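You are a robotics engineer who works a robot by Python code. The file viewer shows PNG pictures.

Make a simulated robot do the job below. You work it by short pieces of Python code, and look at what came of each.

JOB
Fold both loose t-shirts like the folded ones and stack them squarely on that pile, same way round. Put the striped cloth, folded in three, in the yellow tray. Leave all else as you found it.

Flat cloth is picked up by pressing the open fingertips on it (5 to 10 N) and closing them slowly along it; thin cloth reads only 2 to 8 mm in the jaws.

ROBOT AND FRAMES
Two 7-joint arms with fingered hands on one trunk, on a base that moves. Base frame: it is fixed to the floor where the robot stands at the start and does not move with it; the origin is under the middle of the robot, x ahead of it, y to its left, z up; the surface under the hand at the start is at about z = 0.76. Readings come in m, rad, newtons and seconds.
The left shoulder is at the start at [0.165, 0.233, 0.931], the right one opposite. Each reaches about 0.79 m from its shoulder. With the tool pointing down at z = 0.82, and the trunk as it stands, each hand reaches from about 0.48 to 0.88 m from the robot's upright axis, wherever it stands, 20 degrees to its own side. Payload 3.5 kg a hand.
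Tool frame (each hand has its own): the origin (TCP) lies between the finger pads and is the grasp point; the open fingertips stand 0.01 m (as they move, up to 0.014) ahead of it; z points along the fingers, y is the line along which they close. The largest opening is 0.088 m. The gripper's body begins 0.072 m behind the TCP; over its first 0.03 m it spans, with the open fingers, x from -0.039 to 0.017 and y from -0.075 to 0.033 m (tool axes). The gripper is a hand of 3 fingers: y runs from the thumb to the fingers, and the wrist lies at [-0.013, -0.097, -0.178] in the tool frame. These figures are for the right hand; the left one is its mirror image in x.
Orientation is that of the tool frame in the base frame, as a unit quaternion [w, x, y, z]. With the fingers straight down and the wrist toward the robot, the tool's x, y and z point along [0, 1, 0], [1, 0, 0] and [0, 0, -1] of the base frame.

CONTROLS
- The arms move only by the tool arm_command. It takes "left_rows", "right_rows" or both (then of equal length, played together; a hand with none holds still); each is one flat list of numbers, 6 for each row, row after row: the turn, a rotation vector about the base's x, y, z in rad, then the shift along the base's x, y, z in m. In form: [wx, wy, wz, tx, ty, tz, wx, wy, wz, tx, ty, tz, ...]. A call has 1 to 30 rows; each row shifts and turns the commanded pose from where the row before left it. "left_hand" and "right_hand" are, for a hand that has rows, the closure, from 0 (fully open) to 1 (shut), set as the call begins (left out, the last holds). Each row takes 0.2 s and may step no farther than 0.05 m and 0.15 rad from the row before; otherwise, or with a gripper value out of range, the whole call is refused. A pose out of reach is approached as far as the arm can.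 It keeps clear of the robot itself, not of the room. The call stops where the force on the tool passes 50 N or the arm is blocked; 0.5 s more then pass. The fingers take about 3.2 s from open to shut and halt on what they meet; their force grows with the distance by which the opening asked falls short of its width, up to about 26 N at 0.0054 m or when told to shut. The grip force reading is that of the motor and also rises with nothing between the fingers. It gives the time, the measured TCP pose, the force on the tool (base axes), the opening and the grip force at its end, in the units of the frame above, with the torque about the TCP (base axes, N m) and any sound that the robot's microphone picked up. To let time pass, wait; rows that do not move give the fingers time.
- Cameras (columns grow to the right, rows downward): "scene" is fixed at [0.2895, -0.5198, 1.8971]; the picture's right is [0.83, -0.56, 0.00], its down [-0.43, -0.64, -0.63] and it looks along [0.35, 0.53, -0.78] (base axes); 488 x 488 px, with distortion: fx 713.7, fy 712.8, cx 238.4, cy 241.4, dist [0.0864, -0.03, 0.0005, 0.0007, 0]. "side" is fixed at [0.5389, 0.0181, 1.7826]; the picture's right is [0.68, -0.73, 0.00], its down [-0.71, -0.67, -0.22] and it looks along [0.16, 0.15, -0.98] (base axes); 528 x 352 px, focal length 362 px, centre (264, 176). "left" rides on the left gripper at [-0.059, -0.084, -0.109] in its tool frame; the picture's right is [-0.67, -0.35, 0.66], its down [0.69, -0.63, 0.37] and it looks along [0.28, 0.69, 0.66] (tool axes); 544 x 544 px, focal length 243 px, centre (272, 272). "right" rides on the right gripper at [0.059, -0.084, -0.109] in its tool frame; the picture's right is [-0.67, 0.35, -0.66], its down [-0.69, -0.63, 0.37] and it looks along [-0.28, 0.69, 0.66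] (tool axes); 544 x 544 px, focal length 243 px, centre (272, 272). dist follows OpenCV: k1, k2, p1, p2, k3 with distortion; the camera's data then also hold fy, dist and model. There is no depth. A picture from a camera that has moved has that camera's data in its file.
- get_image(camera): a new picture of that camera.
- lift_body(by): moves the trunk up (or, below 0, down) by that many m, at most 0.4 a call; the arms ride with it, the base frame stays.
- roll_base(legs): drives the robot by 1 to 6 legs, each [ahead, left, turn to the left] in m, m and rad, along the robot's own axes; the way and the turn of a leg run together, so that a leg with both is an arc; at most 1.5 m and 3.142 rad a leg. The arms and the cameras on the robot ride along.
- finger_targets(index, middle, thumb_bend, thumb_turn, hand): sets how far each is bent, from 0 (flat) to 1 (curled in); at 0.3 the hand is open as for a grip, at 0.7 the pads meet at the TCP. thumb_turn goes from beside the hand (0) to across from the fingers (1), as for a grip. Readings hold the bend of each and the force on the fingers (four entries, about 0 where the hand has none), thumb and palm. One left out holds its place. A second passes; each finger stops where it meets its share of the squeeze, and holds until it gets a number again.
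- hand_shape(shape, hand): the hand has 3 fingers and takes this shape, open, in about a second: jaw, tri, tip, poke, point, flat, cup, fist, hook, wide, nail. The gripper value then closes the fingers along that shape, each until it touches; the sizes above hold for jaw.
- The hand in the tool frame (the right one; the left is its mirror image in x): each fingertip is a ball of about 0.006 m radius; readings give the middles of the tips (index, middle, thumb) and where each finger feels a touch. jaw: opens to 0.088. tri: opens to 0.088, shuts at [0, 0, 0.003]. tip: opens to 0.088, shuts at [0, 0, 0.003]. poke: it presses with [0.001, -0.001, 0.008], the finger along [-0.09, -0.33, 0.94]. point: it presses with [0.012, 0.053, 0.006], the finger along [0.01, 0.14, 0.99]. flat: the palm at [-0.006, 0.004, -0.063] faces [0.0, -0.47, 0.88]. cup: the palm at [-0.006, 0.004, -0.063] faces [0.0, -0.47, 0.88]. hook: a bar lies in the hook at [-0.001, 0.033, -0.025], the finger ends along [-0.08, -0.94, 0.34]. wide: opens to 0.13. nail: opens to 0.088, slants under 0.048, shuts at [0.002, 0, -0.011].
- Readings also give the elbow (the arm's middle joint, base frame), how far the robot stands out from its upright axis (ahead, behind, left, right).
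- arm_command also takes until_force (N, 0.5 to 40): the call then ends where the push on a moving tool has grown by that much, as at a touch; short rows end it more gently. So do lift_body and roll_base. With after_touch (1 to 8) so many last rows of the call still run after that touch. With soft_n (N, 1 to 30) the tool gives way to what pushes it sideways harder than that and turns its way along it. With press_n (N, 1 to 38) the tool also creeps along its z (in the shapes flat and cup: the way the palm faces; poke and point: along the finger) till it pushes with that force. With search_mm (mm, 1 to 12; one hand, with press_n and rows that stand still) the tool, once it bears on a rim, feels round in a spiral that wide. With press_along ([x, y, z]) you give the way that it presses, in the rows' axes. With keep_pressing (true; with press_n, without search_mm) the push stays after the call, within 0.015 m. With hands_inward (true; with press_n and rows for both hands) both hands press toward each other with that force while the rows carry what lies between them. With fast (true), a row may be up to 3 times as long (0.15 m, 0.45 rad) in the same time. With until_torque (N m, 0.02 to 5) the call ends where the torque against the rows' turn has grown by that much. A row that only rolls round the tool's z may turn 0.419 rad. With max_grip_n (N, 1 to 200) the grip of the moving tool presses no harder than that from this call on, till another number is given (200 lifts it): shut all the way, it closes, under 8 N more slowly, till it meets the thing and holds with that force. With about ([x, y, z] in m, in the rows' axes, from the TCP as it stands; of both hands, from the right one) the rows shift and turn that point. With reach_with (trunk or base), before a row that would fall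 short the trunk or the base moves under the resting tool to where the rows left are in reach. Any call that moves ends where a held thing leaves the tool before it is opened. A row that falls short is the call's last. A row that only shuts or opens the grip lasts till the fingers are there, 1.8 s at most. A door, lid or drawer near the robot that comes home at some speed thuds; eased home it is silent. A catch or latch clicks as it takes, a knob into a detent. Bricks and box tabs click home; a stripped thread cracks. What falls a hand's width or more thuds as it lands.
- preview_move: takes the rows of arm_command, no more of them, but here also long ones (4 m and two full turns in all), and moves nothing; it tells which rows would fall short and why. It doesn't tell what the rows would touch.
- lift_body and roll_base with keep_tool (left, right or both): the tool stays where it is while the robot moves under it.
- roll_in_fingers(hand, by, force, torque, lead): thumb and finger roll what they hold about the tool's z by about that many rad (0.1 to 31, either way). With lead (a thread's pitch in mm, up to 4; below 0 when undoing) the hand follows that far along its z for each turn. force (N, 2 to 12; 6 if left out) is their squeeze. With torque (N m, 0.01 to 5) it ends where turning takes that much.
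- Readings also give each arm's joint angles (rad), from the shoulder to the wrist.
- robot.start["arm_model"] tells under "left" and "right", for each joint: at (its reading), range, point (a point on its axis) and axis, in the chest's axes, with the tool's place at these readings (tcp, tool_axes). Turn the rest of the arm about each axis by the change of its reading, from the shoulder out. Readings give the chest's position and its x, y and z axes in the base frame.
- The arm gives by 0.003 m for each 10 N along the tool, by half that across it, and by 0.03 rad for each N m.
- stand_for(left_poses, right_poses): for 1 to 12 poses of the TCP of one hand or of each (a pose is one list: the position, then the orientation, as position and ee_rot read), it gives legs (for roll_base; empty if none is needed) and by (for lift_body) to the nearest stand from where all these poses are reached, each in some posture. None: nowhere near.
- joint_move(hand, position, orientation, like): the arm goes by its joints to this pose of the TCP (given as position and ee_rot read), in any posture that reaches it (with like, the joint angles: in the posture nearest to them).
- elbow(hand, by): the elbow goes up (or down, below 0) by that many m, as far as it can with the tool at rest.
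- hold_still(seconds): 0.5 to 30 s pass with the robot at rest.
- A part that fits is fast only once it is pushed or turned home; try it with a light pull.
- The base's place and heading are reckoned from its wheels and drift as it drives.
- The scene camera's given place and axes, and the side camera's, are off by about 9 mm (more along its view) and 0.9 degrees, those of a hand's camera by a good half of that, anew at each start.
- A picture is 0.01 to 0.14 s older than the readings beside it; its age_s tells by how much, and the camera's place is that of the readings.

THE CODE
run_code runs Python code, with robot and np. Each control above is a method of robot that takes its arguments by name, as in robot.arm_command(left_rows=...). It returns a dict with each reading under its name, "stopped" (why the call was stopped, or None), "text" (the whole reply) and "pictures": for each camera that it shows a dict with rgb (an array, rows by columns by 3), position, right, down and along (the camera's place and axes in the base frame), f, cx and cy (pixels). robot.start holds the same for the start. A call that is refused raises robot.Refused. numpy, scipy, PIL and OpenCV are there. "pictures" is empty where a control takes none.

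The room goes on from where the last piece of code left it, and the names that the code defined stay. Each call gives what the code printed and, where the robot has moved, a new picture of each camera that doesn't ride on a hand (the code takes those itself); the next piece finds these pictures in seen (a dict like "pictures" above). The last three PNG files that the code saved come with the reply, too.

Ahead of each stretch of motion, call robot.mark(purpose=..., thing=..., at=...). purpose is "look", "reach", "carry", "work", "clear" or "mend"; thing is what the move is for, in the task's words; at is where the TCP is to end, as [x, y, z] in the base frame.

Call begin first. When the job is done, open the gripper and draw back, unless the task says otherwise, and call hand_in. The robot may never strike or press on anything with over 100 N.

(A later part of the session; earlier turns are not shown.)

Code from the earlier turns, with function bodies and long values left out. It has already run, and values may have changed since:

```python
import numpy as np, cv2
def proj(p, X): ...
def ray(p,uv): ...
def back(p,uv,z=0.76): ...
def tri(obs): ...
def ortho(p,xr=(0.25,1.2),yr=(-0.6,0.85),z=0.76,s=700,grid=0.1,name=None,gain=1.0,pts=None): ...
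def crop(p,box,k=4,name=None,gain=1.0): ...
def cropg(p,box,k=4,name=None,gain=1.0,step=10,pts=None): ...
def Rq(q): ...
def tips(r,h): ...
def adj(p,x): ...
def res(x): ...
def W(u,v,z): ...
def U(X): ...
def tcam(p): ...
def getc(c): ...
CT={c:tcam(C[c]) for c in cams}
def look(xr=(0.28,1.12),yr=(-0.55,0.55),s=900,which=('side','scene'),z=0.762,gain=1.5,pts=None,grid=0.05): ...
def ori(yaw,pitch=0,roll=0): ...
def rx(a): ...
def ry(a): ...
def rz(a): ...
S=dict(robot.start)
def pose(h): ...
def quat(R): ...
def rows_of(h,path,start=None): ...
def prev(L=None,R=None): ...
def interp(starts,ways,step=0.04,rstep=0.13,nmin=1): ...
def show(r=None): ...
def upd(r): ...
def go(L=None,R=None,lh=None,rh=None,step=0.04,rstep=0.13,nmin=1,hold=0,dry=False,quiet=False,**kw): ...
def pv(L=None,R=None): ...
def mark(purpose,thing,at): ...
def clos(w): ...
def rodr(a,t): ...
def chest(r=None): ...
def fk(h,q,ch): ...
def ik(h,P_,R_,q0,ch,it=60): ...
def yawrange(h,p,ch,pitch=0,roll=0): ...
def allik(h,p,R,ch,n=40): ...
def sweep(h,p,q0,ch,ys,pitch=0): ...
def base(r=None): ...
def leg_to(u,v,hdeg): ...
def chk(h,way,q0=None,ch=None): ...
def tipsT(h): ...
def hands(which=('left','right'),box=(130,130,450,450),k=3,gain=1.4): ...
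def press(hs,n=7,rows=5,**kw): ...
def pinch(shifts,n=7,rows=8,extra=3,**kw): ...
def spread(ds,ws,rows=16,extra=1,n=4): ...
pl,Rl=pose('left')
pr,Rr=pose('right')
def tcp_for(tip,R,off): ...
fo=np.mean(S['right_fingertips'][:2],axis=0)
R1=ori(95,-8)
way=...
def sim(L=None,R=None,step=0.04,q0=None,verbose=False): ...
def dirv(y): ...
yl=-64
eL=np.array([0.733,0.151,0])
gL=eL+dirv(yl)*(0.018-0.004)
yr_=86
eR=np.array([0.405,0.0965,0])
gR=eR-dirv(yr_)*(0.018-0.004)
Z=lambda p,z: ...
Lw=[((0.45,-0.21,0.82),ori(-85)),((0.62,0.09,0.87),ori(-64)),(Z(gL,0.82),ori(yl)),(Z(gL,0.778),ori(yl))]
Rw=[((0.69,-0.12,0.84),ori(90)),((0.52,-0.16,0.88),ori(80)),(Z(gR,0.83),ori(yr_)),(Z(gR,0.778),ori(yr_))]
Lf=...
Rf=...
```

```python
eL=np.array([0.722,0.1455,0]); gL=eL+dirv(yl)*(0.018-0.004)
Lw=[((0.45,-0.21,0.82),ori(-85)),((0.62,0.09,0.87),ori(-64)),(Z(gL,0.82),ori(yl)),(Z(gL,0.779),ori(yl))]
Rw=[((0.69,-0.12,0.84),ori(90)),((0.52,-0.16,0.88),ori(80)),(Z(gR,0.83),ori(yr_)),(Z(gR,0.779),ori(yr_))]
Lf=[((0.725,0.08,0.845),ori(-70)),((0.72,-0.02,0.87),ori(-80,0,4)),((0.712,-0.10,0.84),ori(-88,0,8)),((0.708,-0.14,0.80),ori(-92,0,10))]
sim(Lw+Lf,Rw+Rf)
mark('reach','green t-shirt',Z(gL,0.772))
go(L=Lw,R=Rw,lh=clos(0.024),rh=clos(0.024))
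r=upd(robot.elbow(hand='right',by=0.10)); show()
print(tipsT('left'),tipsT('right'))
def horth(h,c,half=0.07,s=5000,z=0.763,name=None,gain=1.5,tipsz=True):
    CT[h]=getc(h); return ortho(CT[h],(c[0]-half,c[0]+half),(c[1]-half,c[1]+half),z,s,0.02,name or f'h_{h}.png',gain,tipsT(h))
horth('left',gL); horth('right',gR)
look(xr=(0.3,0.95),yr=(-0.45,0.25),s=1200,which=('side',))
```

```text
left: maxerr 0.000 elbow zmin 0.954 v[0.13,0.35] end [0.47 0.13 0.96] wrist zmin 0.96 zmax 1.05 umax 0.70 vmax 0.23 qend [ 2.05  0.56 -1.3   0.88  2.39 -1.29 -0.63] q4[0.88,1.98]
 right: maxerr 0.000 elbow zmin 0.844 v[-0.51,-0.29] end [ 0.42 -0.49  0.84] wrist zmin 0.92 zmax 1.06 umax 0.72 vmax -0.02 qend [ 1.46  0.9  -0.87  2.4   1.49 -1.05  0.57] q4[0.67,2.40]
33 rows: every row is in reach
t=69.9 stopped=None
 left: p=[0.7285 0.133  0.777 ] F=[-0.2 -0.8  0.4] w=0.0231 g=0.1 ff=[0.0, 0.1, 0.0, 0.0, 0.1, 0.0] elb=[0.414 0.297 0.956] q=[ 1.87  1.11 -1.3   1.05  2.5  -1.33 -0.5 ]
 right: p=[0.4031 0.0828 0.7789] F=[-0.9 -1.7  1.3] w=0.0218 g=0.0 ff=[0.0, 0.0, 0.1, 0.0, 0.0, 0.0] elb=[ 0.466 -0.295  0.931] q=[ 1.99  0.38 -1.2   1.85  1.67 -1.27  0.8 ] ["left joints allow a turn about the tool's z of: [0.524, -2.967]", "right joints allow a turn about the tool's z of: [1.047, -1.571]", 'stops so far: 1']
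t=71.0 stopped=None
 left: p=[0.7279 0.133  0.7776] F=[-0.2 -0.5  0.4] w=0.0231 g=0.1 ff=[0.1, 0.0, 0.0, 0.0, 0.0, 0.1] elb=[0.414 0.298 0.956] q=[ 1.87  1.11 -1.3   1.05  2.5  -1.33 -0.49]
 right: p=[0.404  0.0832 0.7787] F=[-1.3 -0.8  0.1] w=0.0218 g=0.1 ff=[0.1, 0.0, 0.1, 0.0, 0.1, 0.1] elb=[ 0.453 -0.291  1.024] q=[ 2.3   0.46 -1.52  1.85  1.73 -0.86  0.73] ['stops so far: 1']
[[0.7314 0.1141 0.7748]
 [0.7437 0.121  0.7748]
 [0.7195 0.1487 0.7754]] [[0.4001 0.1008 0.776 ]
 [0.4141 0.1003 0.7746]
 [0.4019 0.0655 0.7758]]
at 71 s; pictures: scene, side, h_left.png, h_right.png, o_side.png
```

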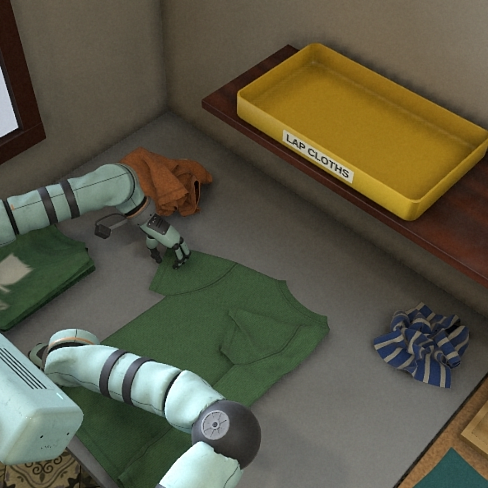

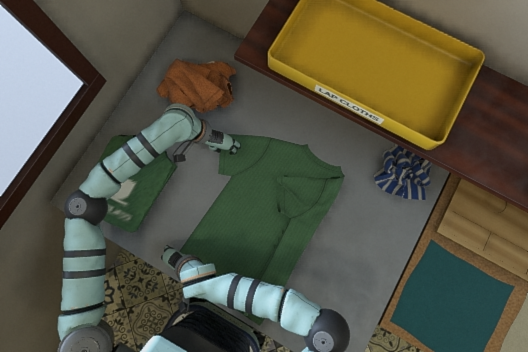

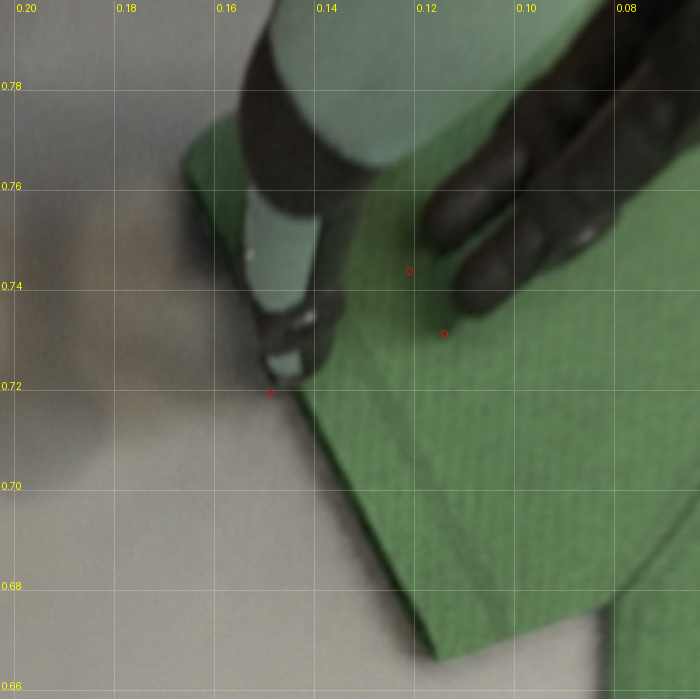

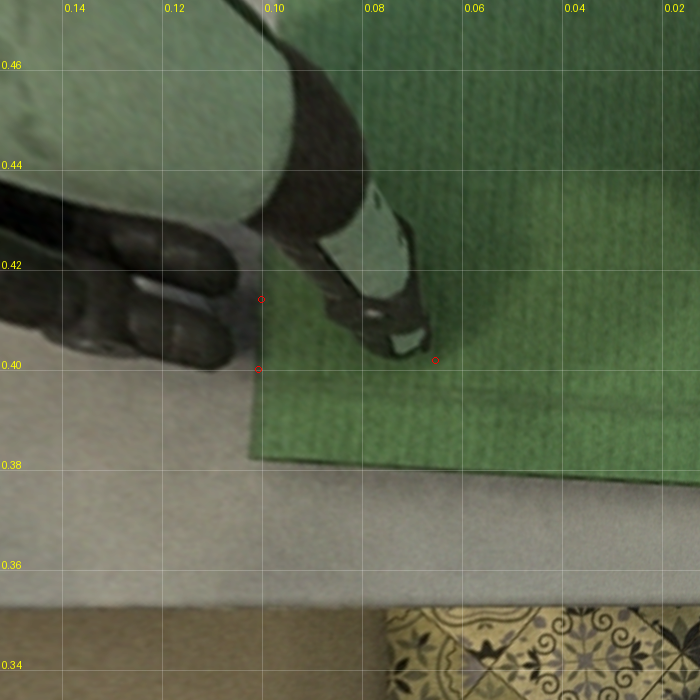

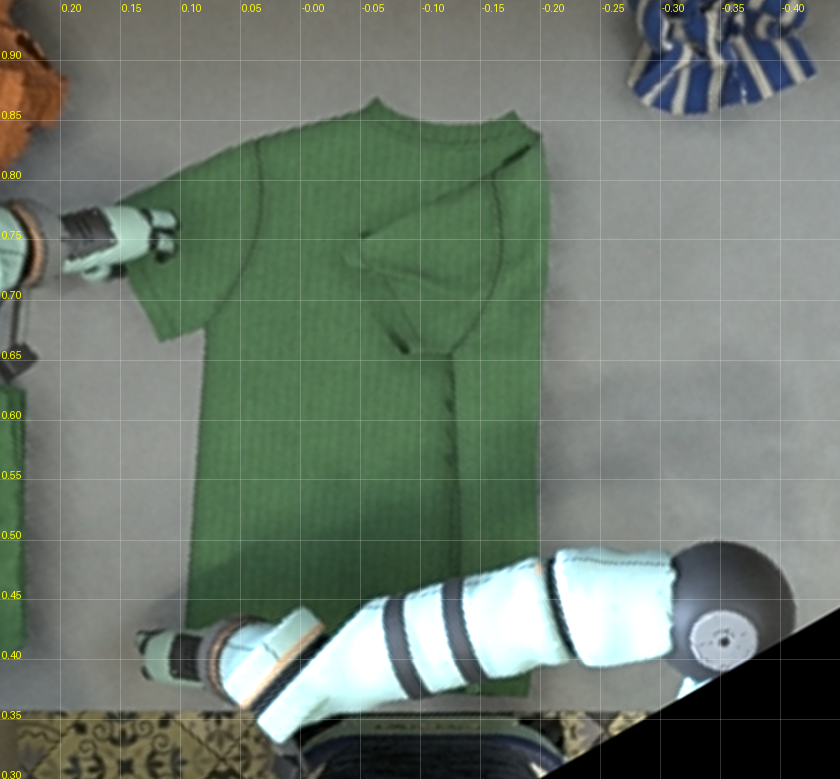

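```python
pl,Rl=pose('left'); pr,Rr=pose('right')
go(L=[(Z(pl,0.7715),Rl)],R=[(Z(pr+[0,0.004,0],0.7715),Rr)],press_n=7,press_along=[0,0,-1],hold=3)
pinch({'left':dirv(-64)*0.010,'right':-dirv(86)*0.010},rows=4,extra=3)
print(tipsT('left'),tipsT('right'))
hands(box=(200,220,400,420),k=4)
```

```text
t=72.2 stopped=None
 left: p=[0.7281 0.1321 0.7707] F=[-0.1 -0.9  8.4] w=0.0264 g=3.1 ff=[0.1, 0.0, 0.0, 0.0, 0.0, 0.0] elb=[0.414 0.297 0.95 ] q=[ 1.85  1.1  -1.29  1.04  2.5  -1.31 -0.51]
 right: p=[0.4037 0.0865 0.7708] F=[-1.5 -2.2  8.8] w=0.0233 g=0.0 ff=[0.0, 0.0, 0.0, 0.1, 0.0, 0.0] elb=[ 0.454 -0.286  1.017] q=[ 2.29  0.44 -1.52  1.83  1.71 -0.85  0.74] ["left joints allow a turn about the tool's z of: [0.349, -2.967]", "right joints allow a turn about the tool's z of: [1.047, -1.396]", 'stops so far: 1']
t=74.2 stopped=None
 left: p=[0.7325 0.124  0.77  ] F=[0.7 0.  9.1] w=0.0046 g=26.7 ff=[0.0, 0.0, 0.1, 0.1, 0.0, 0.0] elb=[0.42  0.29  0.949] q=[ 1.85  1.07 -1.29  1.02  2.49 -1.31 -0.5 ]
 right: p=[0.403  0.0771 0.7712] F=[-2.5 -0.9  7.7] w=0.0000 g=26.0 ff=[0.0, 0.0, 0.0, 0.0, 0.1, 0.0] elb=[ 0.455 -0.295  1.018] q=[ 2.28  0.47 -1.52  1.87  1.7  -0.85  0.74] ["left joints allow a turn about the tool's z of: [0.349, -2.793]", "right joints allow a turn about the tool's z of: [1.047, -1.571]", 'stops so far: 1']
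[[0.7312 0.1161 0.7677]
 [0.7416 0.1253 0.769 ]
 [0.7292 0.1267 0.7698]] [[0.3976 0.0783 0.7676]
 [0.4119 0.0782 0.7668]
 [0.4031 0.0698 0.7675]]
at 74 s; pictures: scene, side, h_left.png, h_right.png
```

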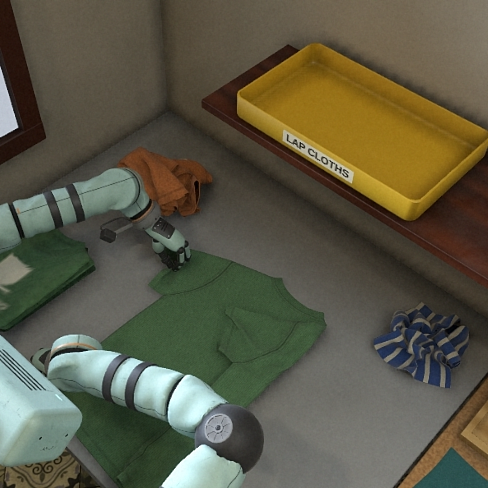

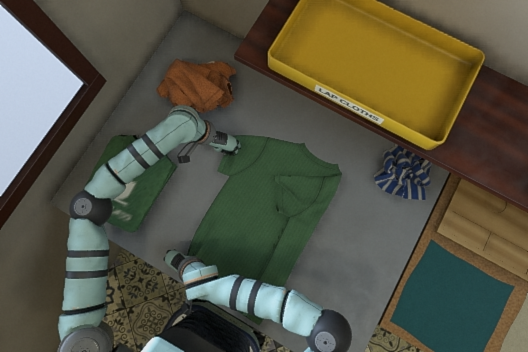

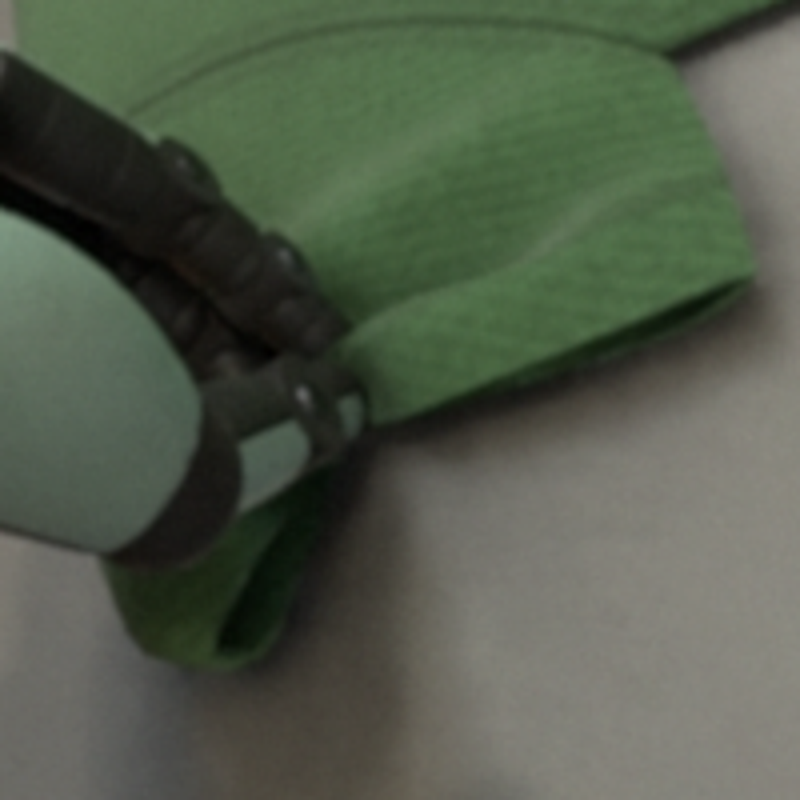

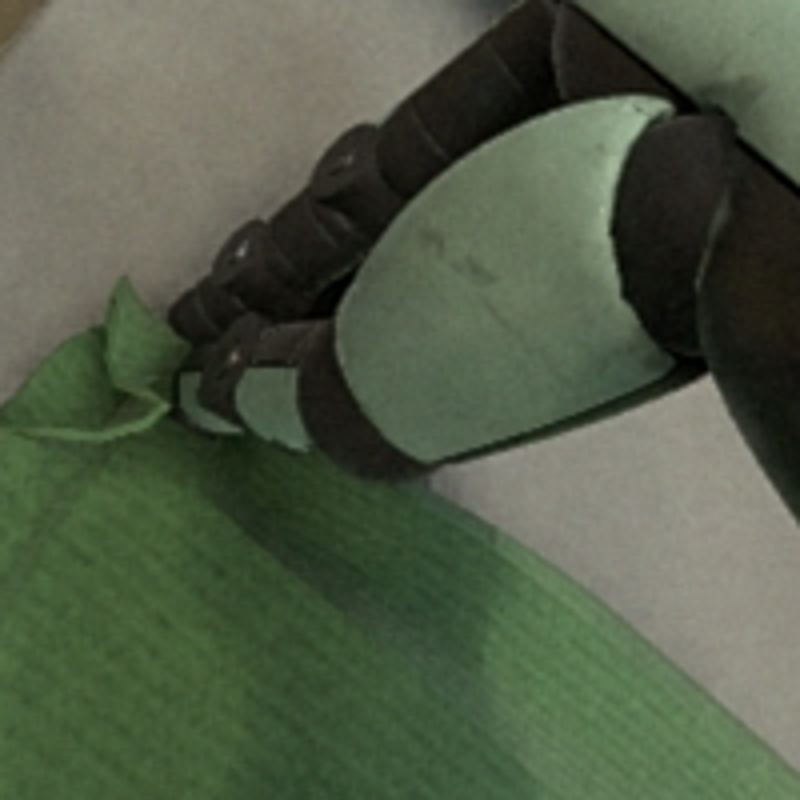

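```python
CT['side']=getc('side'); ortho(CT['side'],(0.3,0.95),(-0.45,0.25),0.762,1000,0.05,'o1.png',1.5)
mark('work','green t-shirt',(0.71,-0.13,0.80))
Lf=[((0.728,0.085,0.835),ori(-70)),((0.722,-0.005,0.865),ori(-80,0,4)),((0.714,-0.08,0.835),ori(-88,0,8)),((0.712,-0.105,0.812),ori(-92,0,10))]
Rf=[((0.402,0.055,0.80),ori(86,5)),((0.40,0.01,0.818),ori(86,12)),((0.397,-0.025,0.807),ori(86,18)),((0.396,-0.038,0.798),ori(86,20))]
sim(Lf,Rf,0.025)
go(L=Lf,R=Rf,step=0.025)
look(xr=(0.3,0.95),yr=(-0.45,0.25),s=1200)
```

```text
left: maxerr 0.000 elbow zmin 0.956 v[0.16,0.28] end [0.46 0.16 0.96] wrist zmin 0.97 zmax 1.04 umax 0.71 vmax 0.21 qend [ 2.03  0.64 -1.27  0.91  2.42 -1.35 -0.64] q4[0.90,0.97]
 right: maxerr 0.000 elbow zmin 0.970 v[-0.47,-0.30] end [ 0.43 -0.47  0.97] wrist zmin 0.93 zmax 0.97 umax 0.41 vmax -0.03 qend [ 1.97  1.01 -1.39  2.37  1.25 -0.6   0.77] q4[1.88,2.37]
14 rows: every row is in reach
t=78.9 stopped=None
 left: p=[ 0.712  -0.1052  0.8079] F=[-0.3 -0.3 -0.3] w=0.0000 g=26.4 ff=[0.0, 0.1, 0.0, 0.0, 0.0, 0.0] elb=[0.463 0.164 0.963] q=[ 2.03  0.66 -1.26  0.96  2.4  -1.34 -0.61]
 right: p=[ 0.3966 -0.0384  0.7958] F=[-1.6 -0.8  2.1] w=0.0000 g=26.5 ff=[0.0, 0.0, 0.0, 0.0, 0.0, 0.0] elb=[ 0.434 -0.473  0.967] q=[ 1.96  1.01 -1.37  2.39  1.23 -0.63  0.81] ["left joints allow a turn about the tool's z of: [0.349, -2.618]", "right joints allow a turn about the tool's z of: [0.524, 0.0]", 'stops so far: 1']
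at 79 s; pictures: scene, side, o1.png, o_side.png, o_scene.png
```

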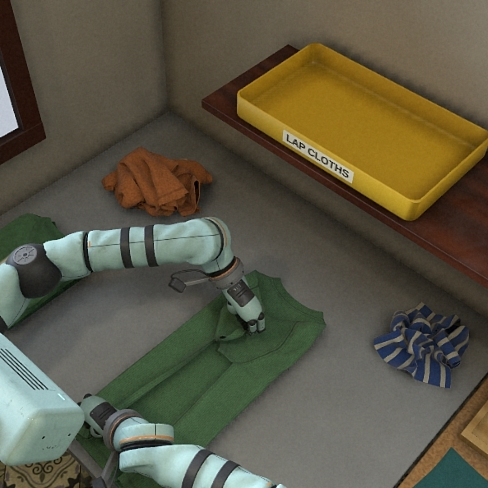

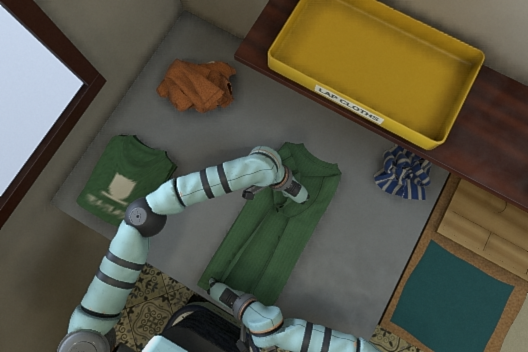

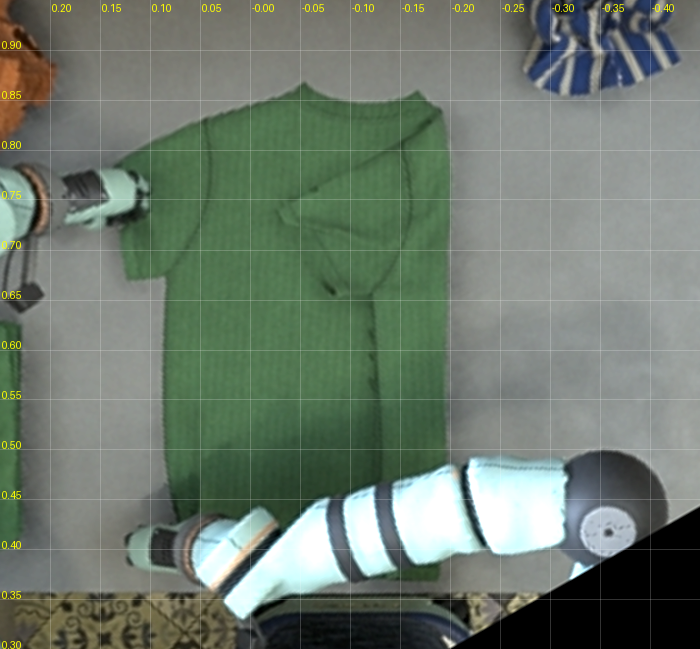

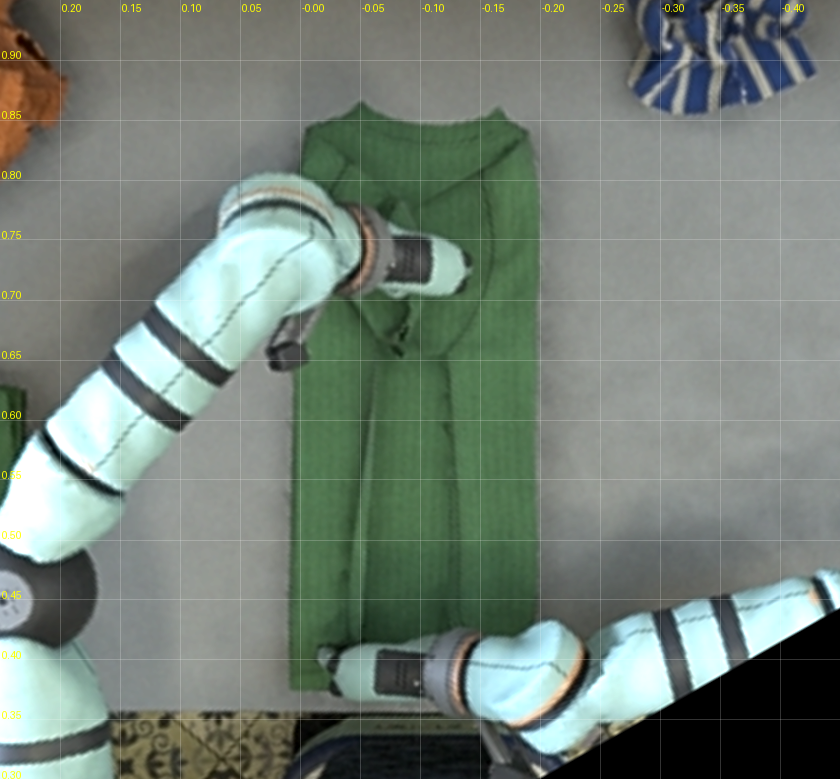

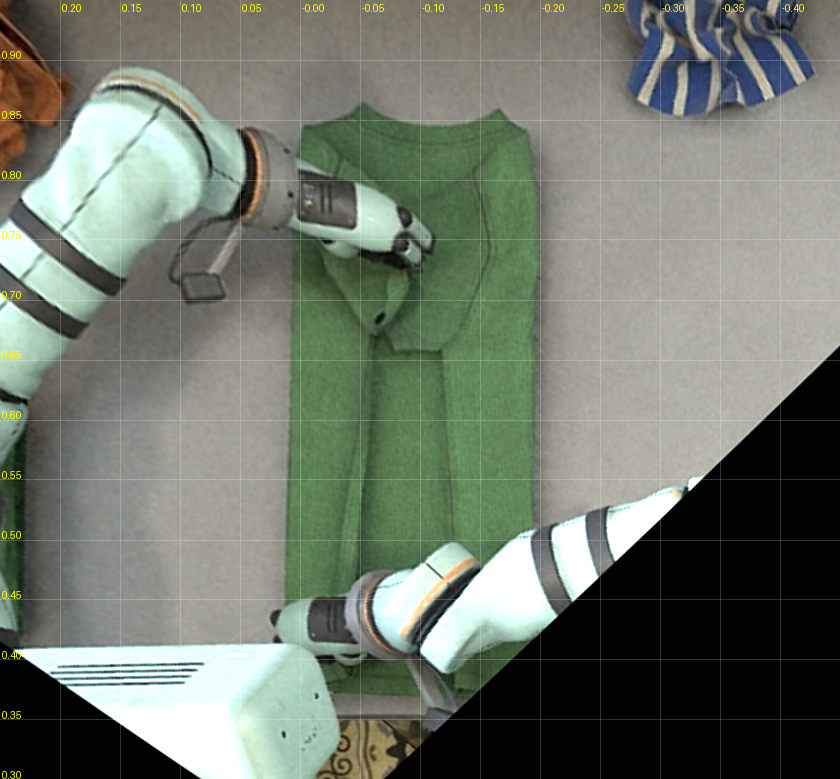

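```python
Lf=[((0.711,-0.122,0.80),ori(-92,0,10))]
Rf=[((0.396,-0.06,0.79),ori(86,10))]
go(L=Lf,R=Rf,step=0.015,quiet=True)
mark('clear','green t-shirt',(0.66,-0.15,0.88))
Lw=[((0.711,-0.13,0.796),ori(-92,0,10)),((0.705,-0.205,0.795),ori(-88,3,12)),((0.66,-0.17,0.86),ori(-70,0,5))]
Rw=[((0.396,-0.068,0.786),ori(86,4)),((0.397,-0.125,0.785),ori(86,-4)),((0.42,-0.19,0.86),ori(70,0))]
sim(Lw,Rw,[0.003,0.012,0.04])
go(L=Lw,R=Rw,step=[0.003,0.012,0.04],lh=clos(0.024),rh=clos(0.024))
look(xr=(0.3,0.95),yr=(-0.45,0.25),s=1200)
hands(which=('left',),box=(0,0,544,544),k=2)
```

```text
left: maxerr 0.000 elbow zmin 0.952 v[0.09,0.15] end [0.45 0.15 1.02] wrist zmin 0.97 zmax 1.04 umax 0.70 vmax -0.03 qend [ 2.24  0.67 -1.46  1.23  2.22 -1.11  0.07] q4[0.80,1.23]
 right: maxerr 0.000 elbow zmin 1.005 v[-0.56,-0.46] end [ 0.33 -0.56  1.06] wrist zmin 0.95 zmax 1.04 umax 0.40 vmax -0.18 qend [ 2.36  1.5  -1.5   2.44  2.11 -0.97  0.52] q4[2.34,2.45]
14 rows: every row is in reach
t=86.9 stopped=None
 left: p=[ 0.6598 -0.1703  0.861 ] F=[0.5 0.8 0.1] w=0.0246 g=0.1 ff=[0.1, 0.0, 0.0, 0.0, 0.0, 0.0] elb=[0.453 0.155 1.026] q=[ 2.26  0.69 -1.46  1.26  2.21 -1.11  0.08]
 right: p=[ 0.4193 -0.1902  0.8606] F=[-0.4 -0.5 -0.7] w=0.0260 g=0.1 ff=[0.0, 0.0, 0.0, 0.0, 0.0, 0.1] elb=[ 0.325 -0.563  1.059] q=[ 2.38  1.5  -1.49  2.45  2.12 -0.98  0.54] ["left joints allow a turn about the tool's z of: [0.698, -1.745]", "right joints allow a turn about the tool's z of: [0.175, -1.047]", 'stops so far: 1']
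at 87 s; pictures: scene, side, o_side.png, o_scene.png, h_left.png
```

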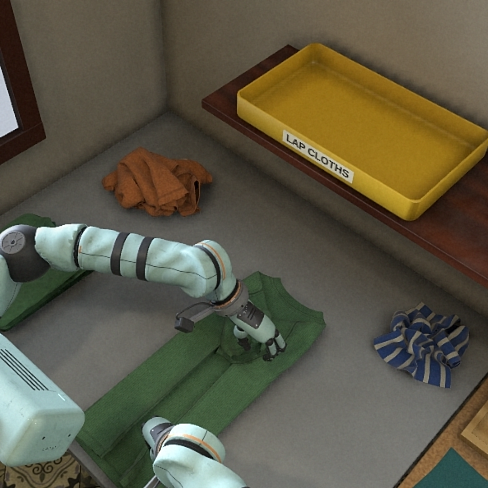

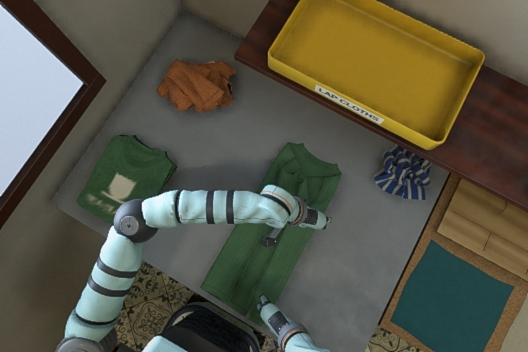

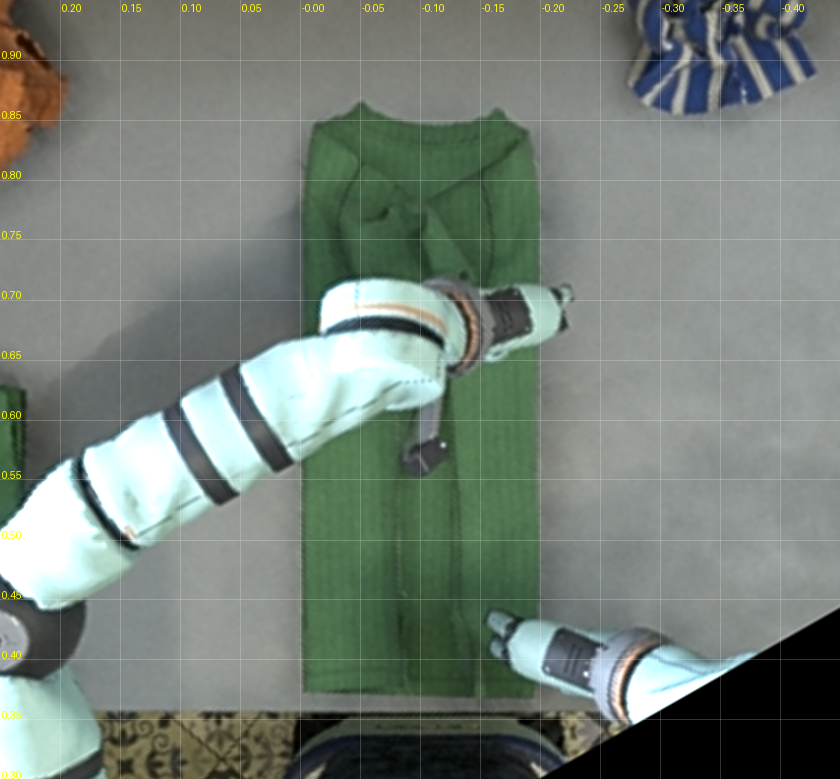

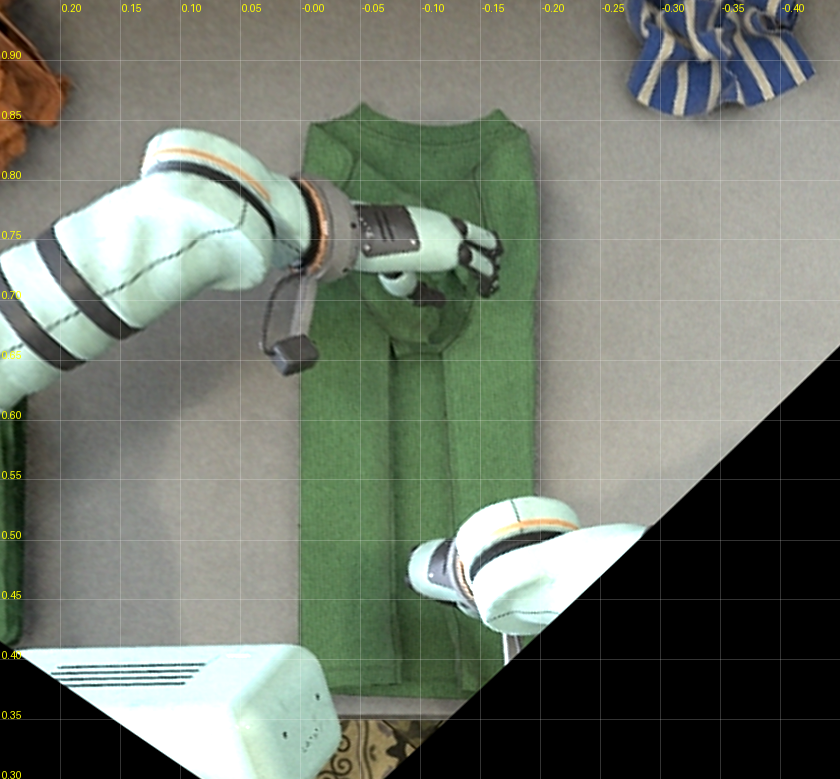

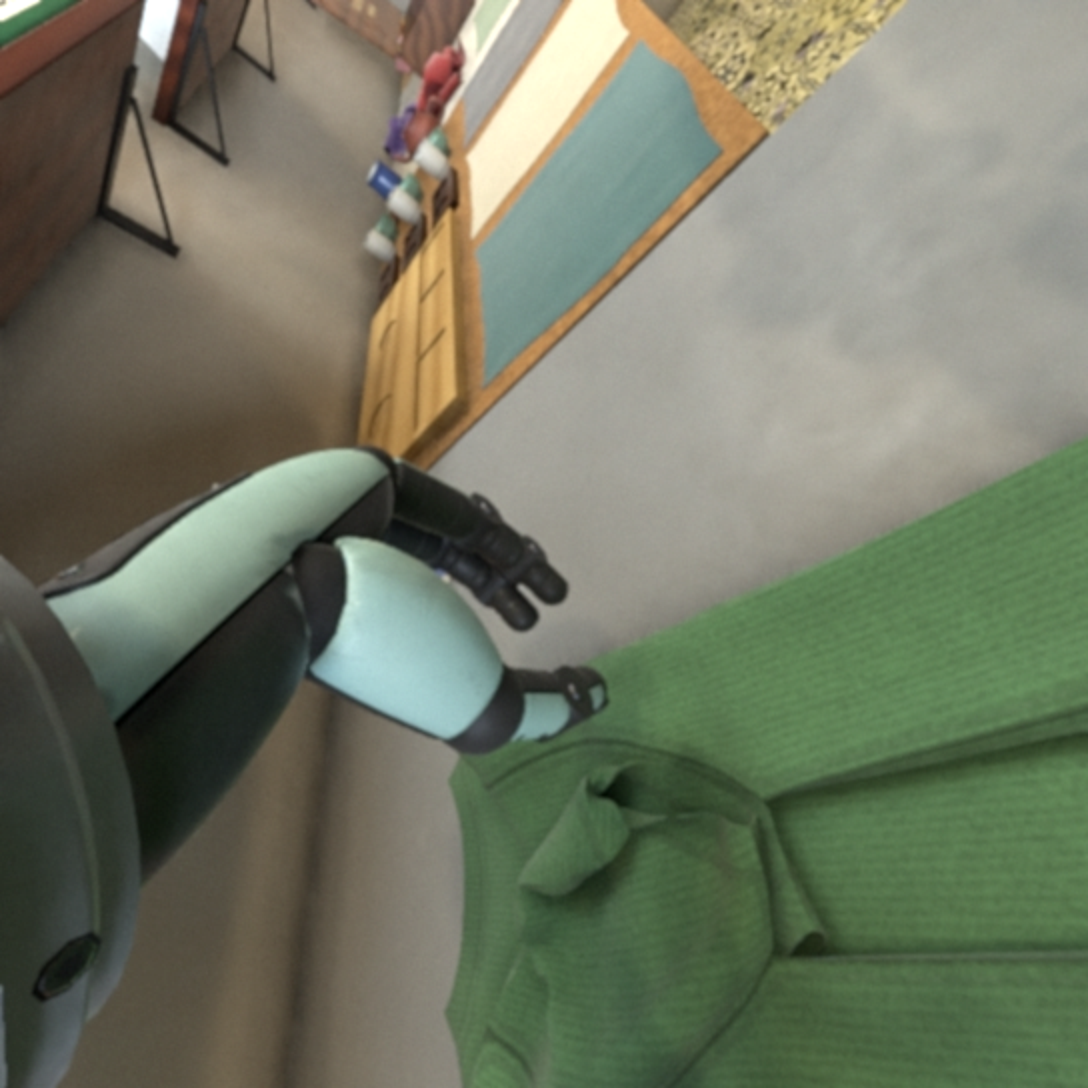

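```python
ortho(CT['left'],(0.62,0.88),(-0.22,0.02),0.778,3500,0.02,'o1.png',1.5)
ortho(CT['side'],(0.62,0.88),(-0.22,0.02),0.778,3500,0.02,'o2.png',2.0)
for uv in [(520,885),(585,785),(625,830),(570,893)]:
    print([back(CT['left'],(uv[0]/2,uv[1]/2),z) for z in (0.78,0.79)])
```

```text
[array([ 0.7751, -0.1101,  0.78  ]), array([ 0.7638, -0.1105,  0.79  ])]
[array([ 0.7268, -0.1437,  0.78  ]), array([ 0.7182, -0.1423,  0.79  ])]
[array([ 0.7095, -0.1244,  0.78  ]), array([ 0.7018, -0.1241,  0.79  ])]
[array([ 0.7441, -0.1055,  0.78  ]), array([ 0.7345, -0.1062,  0.79  ])]
at 87 s; pictures: o1.png, o2.png
```

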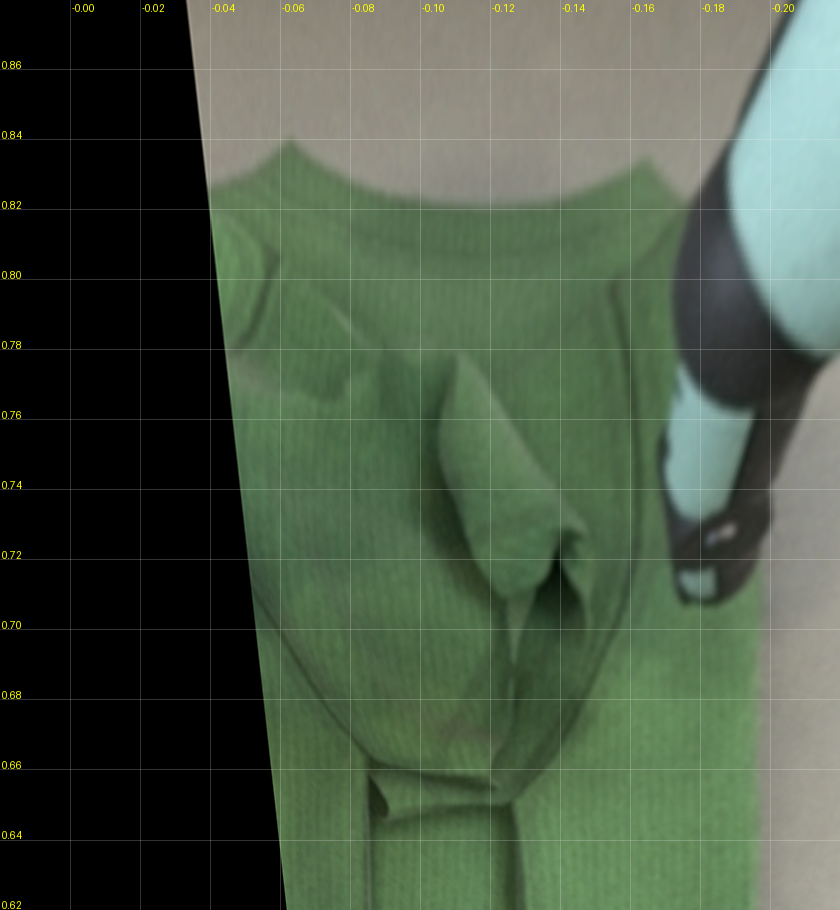

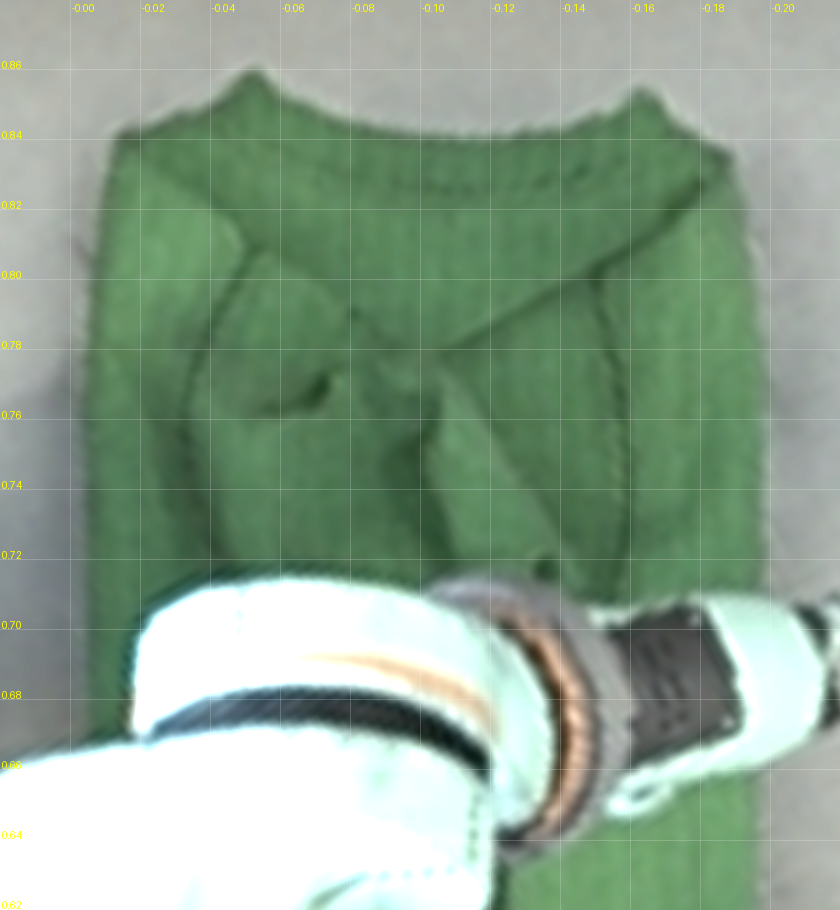

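```python
Bw=[((0.70,-0.07,0.83),ori(-70,0,10)),((0.712,-0.062,0.79),ori(-70,0,12)),((0.748,-0.175,0.788),ori(-66,3,16)),((0.75,-0.17,0.83),ori(-55,3,12))]
sim(Bw,None,[0.04,0.03,0.012,0.04])
for yy in (10,20):
    Lw=[((0.835,-0.028,0.82),ori(-yy)),((0.835,-0.028,0.771),ori(-yy)),((0.63,-0.028,0.98),ori(-25,10))]
    Rw=[((0.83,-0.176,0.82),ori(yy)),((0.83,-0.176,0.771),ori(yy)),((0.625,-0.176,0.98),ori(25,10))]
    sim(Lw,Rw)
for yy,pt,uu in ((35,0,0.40),(35,15,0.40),(35,15,0.48),(30,25,0.5),(45,10,0.40)):
    print(yy,pt,uu); sim(Lw+[((uu,-0.028,0.795),ori(-yy,pt))],Rw+[((uu,-0.176,0.795),ori(yy,pt))])
```

```text
left: maxerr 0.000 elbow zmin 0.967 v[0.10,0.22] end [0.46 0.1  1.  ] wrist zmin 0.96 zmax 1.04 umax 0.67 vmax 0.02 qend [ 2.21  0.49 -1.52  0.88  2.   -0.98  0.12] q4[0.88,1.30]
18 rows: every row is in reach
 left: maxerr 0.003 elbow zmin 0.943 v[0.06,0.27] end [0.35 0.27 1.13] wrist zmin 0.95 zmax 1.14 umax 0.74 vmax 0.04 qend [ 2.73  1.17 -1.84  1.77  1.95 -1.04  1.07] q4[0.20,1.77]
 right: maxerr 0.000 elbow zmin 0.957 v[-0.55,-0.29] end [ 0.35 -0.48  1.13] wrist zmin 0.95 zmax 1.14 umax 0.74 vmax -0.21 qend [ 2.73  1.17 -1.84  1.79  1.94 -1.05  1.11] q4[0.35,2.29]
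32 rows: left hand would fall short: row 7, 8 (row 7: the arm is stretched; short by 0.006 m and 0.052 rad; another posture of the arm reaches the last pose; with reach_with the robot looks for a place from which the rows are in reach)
 left: maxerr 0.006 elbow zmin 0.942 v[0.07,0.27] end [0.35 0.27 1.13] wrist zmin 0.95 zmax 1.14 umax 0.74 vmax 0.04 qend [ 2.73  1.17 -1.84  1.77  1.95 -1.04  1.07] q4[0.20,1.77]
 right: maxerr 0.146 elbow zmin 0.937 v[-0.55,-0.25] end [ 0.42 -0.25  1.09] wrist zmin 0.95 zmax 1.22 umax 0.74 vmax -0.20 qend [ 2.54  0.36 -1.36  0.07  2.37 -1.84  0.44] q4[0.07,2.29]
32 rows: left hand would fall short: row 6, 7, 8, 9 (row 6: the arm is stretched; short by 0.01 m and 0.052 rad; another posture of the arm reaches the last pose; with reach_with the robot looks for a place from which the rows are in reach)
35 0 0.4
 left: maxerr 0.047 elbow zmin 0.942 v[0.07,0.31] end [0.34 0.23 1.17] wrist zmin 0.95 zmax 1.14 umax 0.74 vmax 0.04 qend [ 2.93  1.04 -2.26  2.47  1.43 -0.7   1.68] q4[0.20,2.47]
 right: maxerr 0.332 elbow zmin 0.940 v[-0.55,-0.17] end [ 0.41 -0.17  1.  ] wrist zmin 0.95 zmax 1.24 umax 0.74 vmax -0.05 qend [ 2.31  0.01 -1.01  0.07  2.15 -2.12  0.64] q4[0.07,2.29]
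36 rows: left hand would fall short: row 6, 7, 8, 9, 18 (row 6: the arm is stretched; short by 0.01 m and 0.052 rad; the last pose is in reach with the trunk moved by 0.1 m; with reach_with the robot looks for a place from which the rows are in reach) | right hand would fall short: row 18 (row 18: joint 1, 4 at its end (1 is at the shoulder); short by 0.07 m and 0.052 rad; the last pose is in reach with the trunk moved by 0.1 m; with reach_with the robot looks for a place from which the rows are in reach)
35 15 0.4
 left: maxerr 0.087 elbow zmin 0.942 v[0.07,0.32] end [0.34 0.22 1.17] wrist zmin 0.95 zmax 1.14 umax 0.74 vmax 0.05 qend [ 2.93  0.89 -2.53  2.47  0.59 -0.52  2.37] q4[0.20,2.47]
 right: maxerr 0.375 elbow zmin 0.940 v[-0.55,-0.19] end [ 0.42 -0.19  1.  ] wrist zmin 0.95 zmax 1.24 umax 0.74 vmax -0.08 qend [ 2.3   0.07 -0.99  0.07  2.1  -1.9   0.44] q4[0.07,2.29]
36 rows: left hand would fall short: row 6, 7, 8, 9, 17, 18 (row 6: the arm is stretched; short by 0.01 m and 0.052 rad; the last pose is in reach with the trunk moved by 0.1 m; with reach_with the robot looks for a place from which the rows are in reach) | right hand would fall short: row 17, 18 (row 17: joint 4 at its end (1 is at the shoulder); short by 0.032 m and 0.017 rad; the last pose is in reach with the trunk moved by 0.1 m; with reach_with the robot looks for a place from which the rows are in reach)
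35 15 0.48
 left: maxerr 0.021 elbow zmin 0.942 v[0.07,0.32] end [0.34 0.24 1.16] wrist zmin 0.95 zmax 1.14 umax 0.74 vmax 0.06 qend [ 2.93  1.03 -2.53  2.47  0.47 -0.67  2.37] q4[0.20,2.47]
 right: maxerr 0.313 elbow zmin 0.940 v[-0.55,-0.23] end [ 0.45 -0.24  0.99] wrist zmin 0.95 zmax 1.23 umax 0.74 vmax -0.17 qend [ 2.2   0.23 -1.05  0.07  2.21 -1.74  0.14] q4[0.07,2.29]
35 rows: left hand would fall short: row 7, 8, 9, 18 (row 7: the arm is stretched; short by 0.017 m and 0.105 rad; another posture of the arm reaches the last pose; with reach_with the robot looks for a place from which the rows are in reach) | right hand would fall short: row 18 (row 18: joint 4 at its end (1 is at the shoulder); short by 0.02 m and 0.017 rad; another posture of the arm reaches the last pose; with reach_with the robot looks for a place from which the rows are in reach)
30 25 0.5
 left: maxerr 0.028 elbow zmin 0.942 v[0.07,0.32] end [0.36 0.23 1.15] wrist zmin 0.92 zmax 1.14 umax 0.74 vmax 0.06 qend [ 2.83  0.99 -2.53  2.47  0.31 -0.96  2.67] q4[0.20,2.47]
 right: maxerr 0.329 elbow zmin 0.940 v[-0.55,-0.24] end [ 0.45 -0.25  0.98] wrist zmin 0.95 zmax 1.23 umax 0.74 vmax -0.18 qend [ 2.16  0.27 -1.11  0.07  2.23 -1.51  0.01] q4[0.07,2.29]
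34 rows: left hand would fall short: row 6, 7, 8, 9, 17 (row 6: the arm is stretched; short by 0.01 m and 0.052 rad; another posture of the arm reaches the last pose; with reach_with the robot looks for a place from which the rows are in reach) | right hand would fall short: row 17 (row 17: joint 4 at its end (1 is at the shoulder); short by 0.033 m and 0.035 rad; another posture of the arm reaches the last pose; with reach_with the robot looks for a place from which the rows are in reach)
45 10 0.4
 left: maxerr 0.077 elbow zmin 0.942 v[0.07,0.33] end [0.34 0.24 1.16] wrist zmin 0.95 zmax 1.14 umax 0.74 vmax 0.06 qend [ 2.93  1.09 -2.46  2.47  0.75 -0.41  1.84] q4[0.20,2.47]
 right: maxerr 0.353 elbow zmin 0.940 v[-0.55,-0.22] end [ 0.44 -0.22  0.99] wrist zmin 0.95 zmax 1.24 umax 0.74 vmax -0.13 qend [ 2.23  0.16 -0.87  0.07  2.2  -2.01  0.2 ] q4[0.07,2.29]
36 rows: left hand would fall short: row 6, 7, 8, 9, 17, 18 (row 6: the arm is stretched; short by 0.01 m and 0.052 rad; the last pose is in reach with the trunk moved by 0.1 m; with reach_with the robot looks for a place from which the rows are in reach) | right hand would fall short: row 17, 18 (row 17: joint 4 at its end (1 is at the shoulder); short by 0.012 m and 0.017 rad; the last pose is in reach with the trunk moved by 0.1 m; with reach_with the robot looks for a place from which the rows are in reach)
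at 87 s; pictures: scene, side
```

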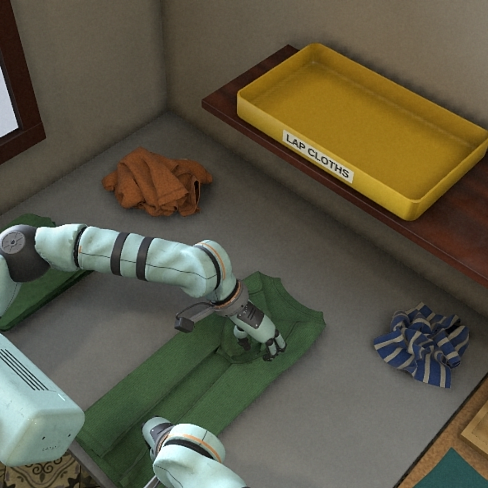

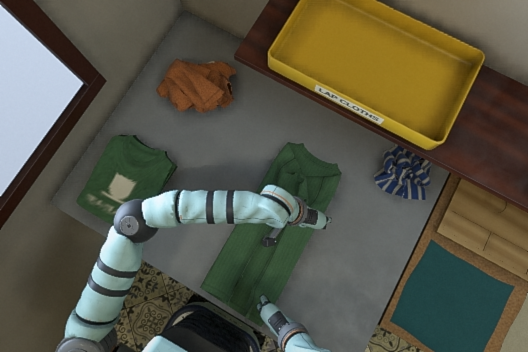

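```python
mark('work','green t-shirt',(0.748,-0.175,0.788))
go(L=Bw[:3]+[((0.76,-0.14,0.84),ori(-45,3,8)),((0.775,-0.03,0.85),ori(-12))],step=[0.04,0.03,0.012,0.04,0.04])
mark('reach','green t-shirt',(0.835,-0.028,0.772))
r=upd(robot.roll_base(legs=[leg_to(0.045,-0.102,0)])); show(); print(base())
CT['side']=getc('side'); ortho(CT['side'],(0.62,0.88),(-0.22,0.02),0.77,3500,0.02,'o2.png',2.0)
CT['scene']=getc('scene'); ortho(CT['scene'],(0.62,0.88),(-0.22,0.02),0.77,3500,0.02,'o3.png',2.0)
hands(which=('right',),box=(0,0,544,544),k=2)
```

```text
t=93.1 stopped=None
 left: p=[ 0.7759 -0.03    0.8497] F=[-0.4  0.1 -0.4] w=0.0246 g=0.0 ff=[0.1, 0.1, 0.0, 0.0, 0.1, 0.0] elb=[0.445 0.17  1.044] q=[ 2.33  0.74 -1.78  1.04  1.99 -1.09  0.94]
 right: p=[ 0.4192 -0.19    0.8606] F=[-0.6 -0.5 -0.7] w=0.0260 g=0.0 ff=[0.0, 0.0, 0.0, 0.1, 0.0, 0.1] elb=[ 0.325 -0.562  1.06 ] q=[ 2.37  1.5  -1.49  2.45  2.12 -0.98  0.54] ["left joints allow a turn about the tool's z of: [0.873, -1.047]", 'stops so far: 1']
t=94.6 stopped=None
 left: p=[ 0.8196 -0.0334  0.8505] F=[1.9 0.3 0.3] w=0.0246 g=0.0 ff=[0.0, 0.1, 0.0, 0.0, 0.0, 0.0] elb=[0.491 0.17  1.044] q=[ 2.33  0.74 -1.78  1.05  1.99 -1.09  0.94]
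 right: p=[ 0.4617 -0.1903  0.8613] F=[-0.8 -0.1  0.1] w=0.0260 g=0.1 ff=[0.1, 0.1, 0.1, 0.0, 0.0, 0.0] elb=[ 0.365 -0.563  1.06 ] q=[ 2.38  1.5  -1.49  2.45  2.12 -0.98  0.54] ['stops so far: 1']
(np.float64(0.04670717842453744), np.float64(-0.10181571334336574), np.float64(-0.415745389069559))
at 95 s; pictures: scene, side, o2.png, o3.png, h_right.png
```

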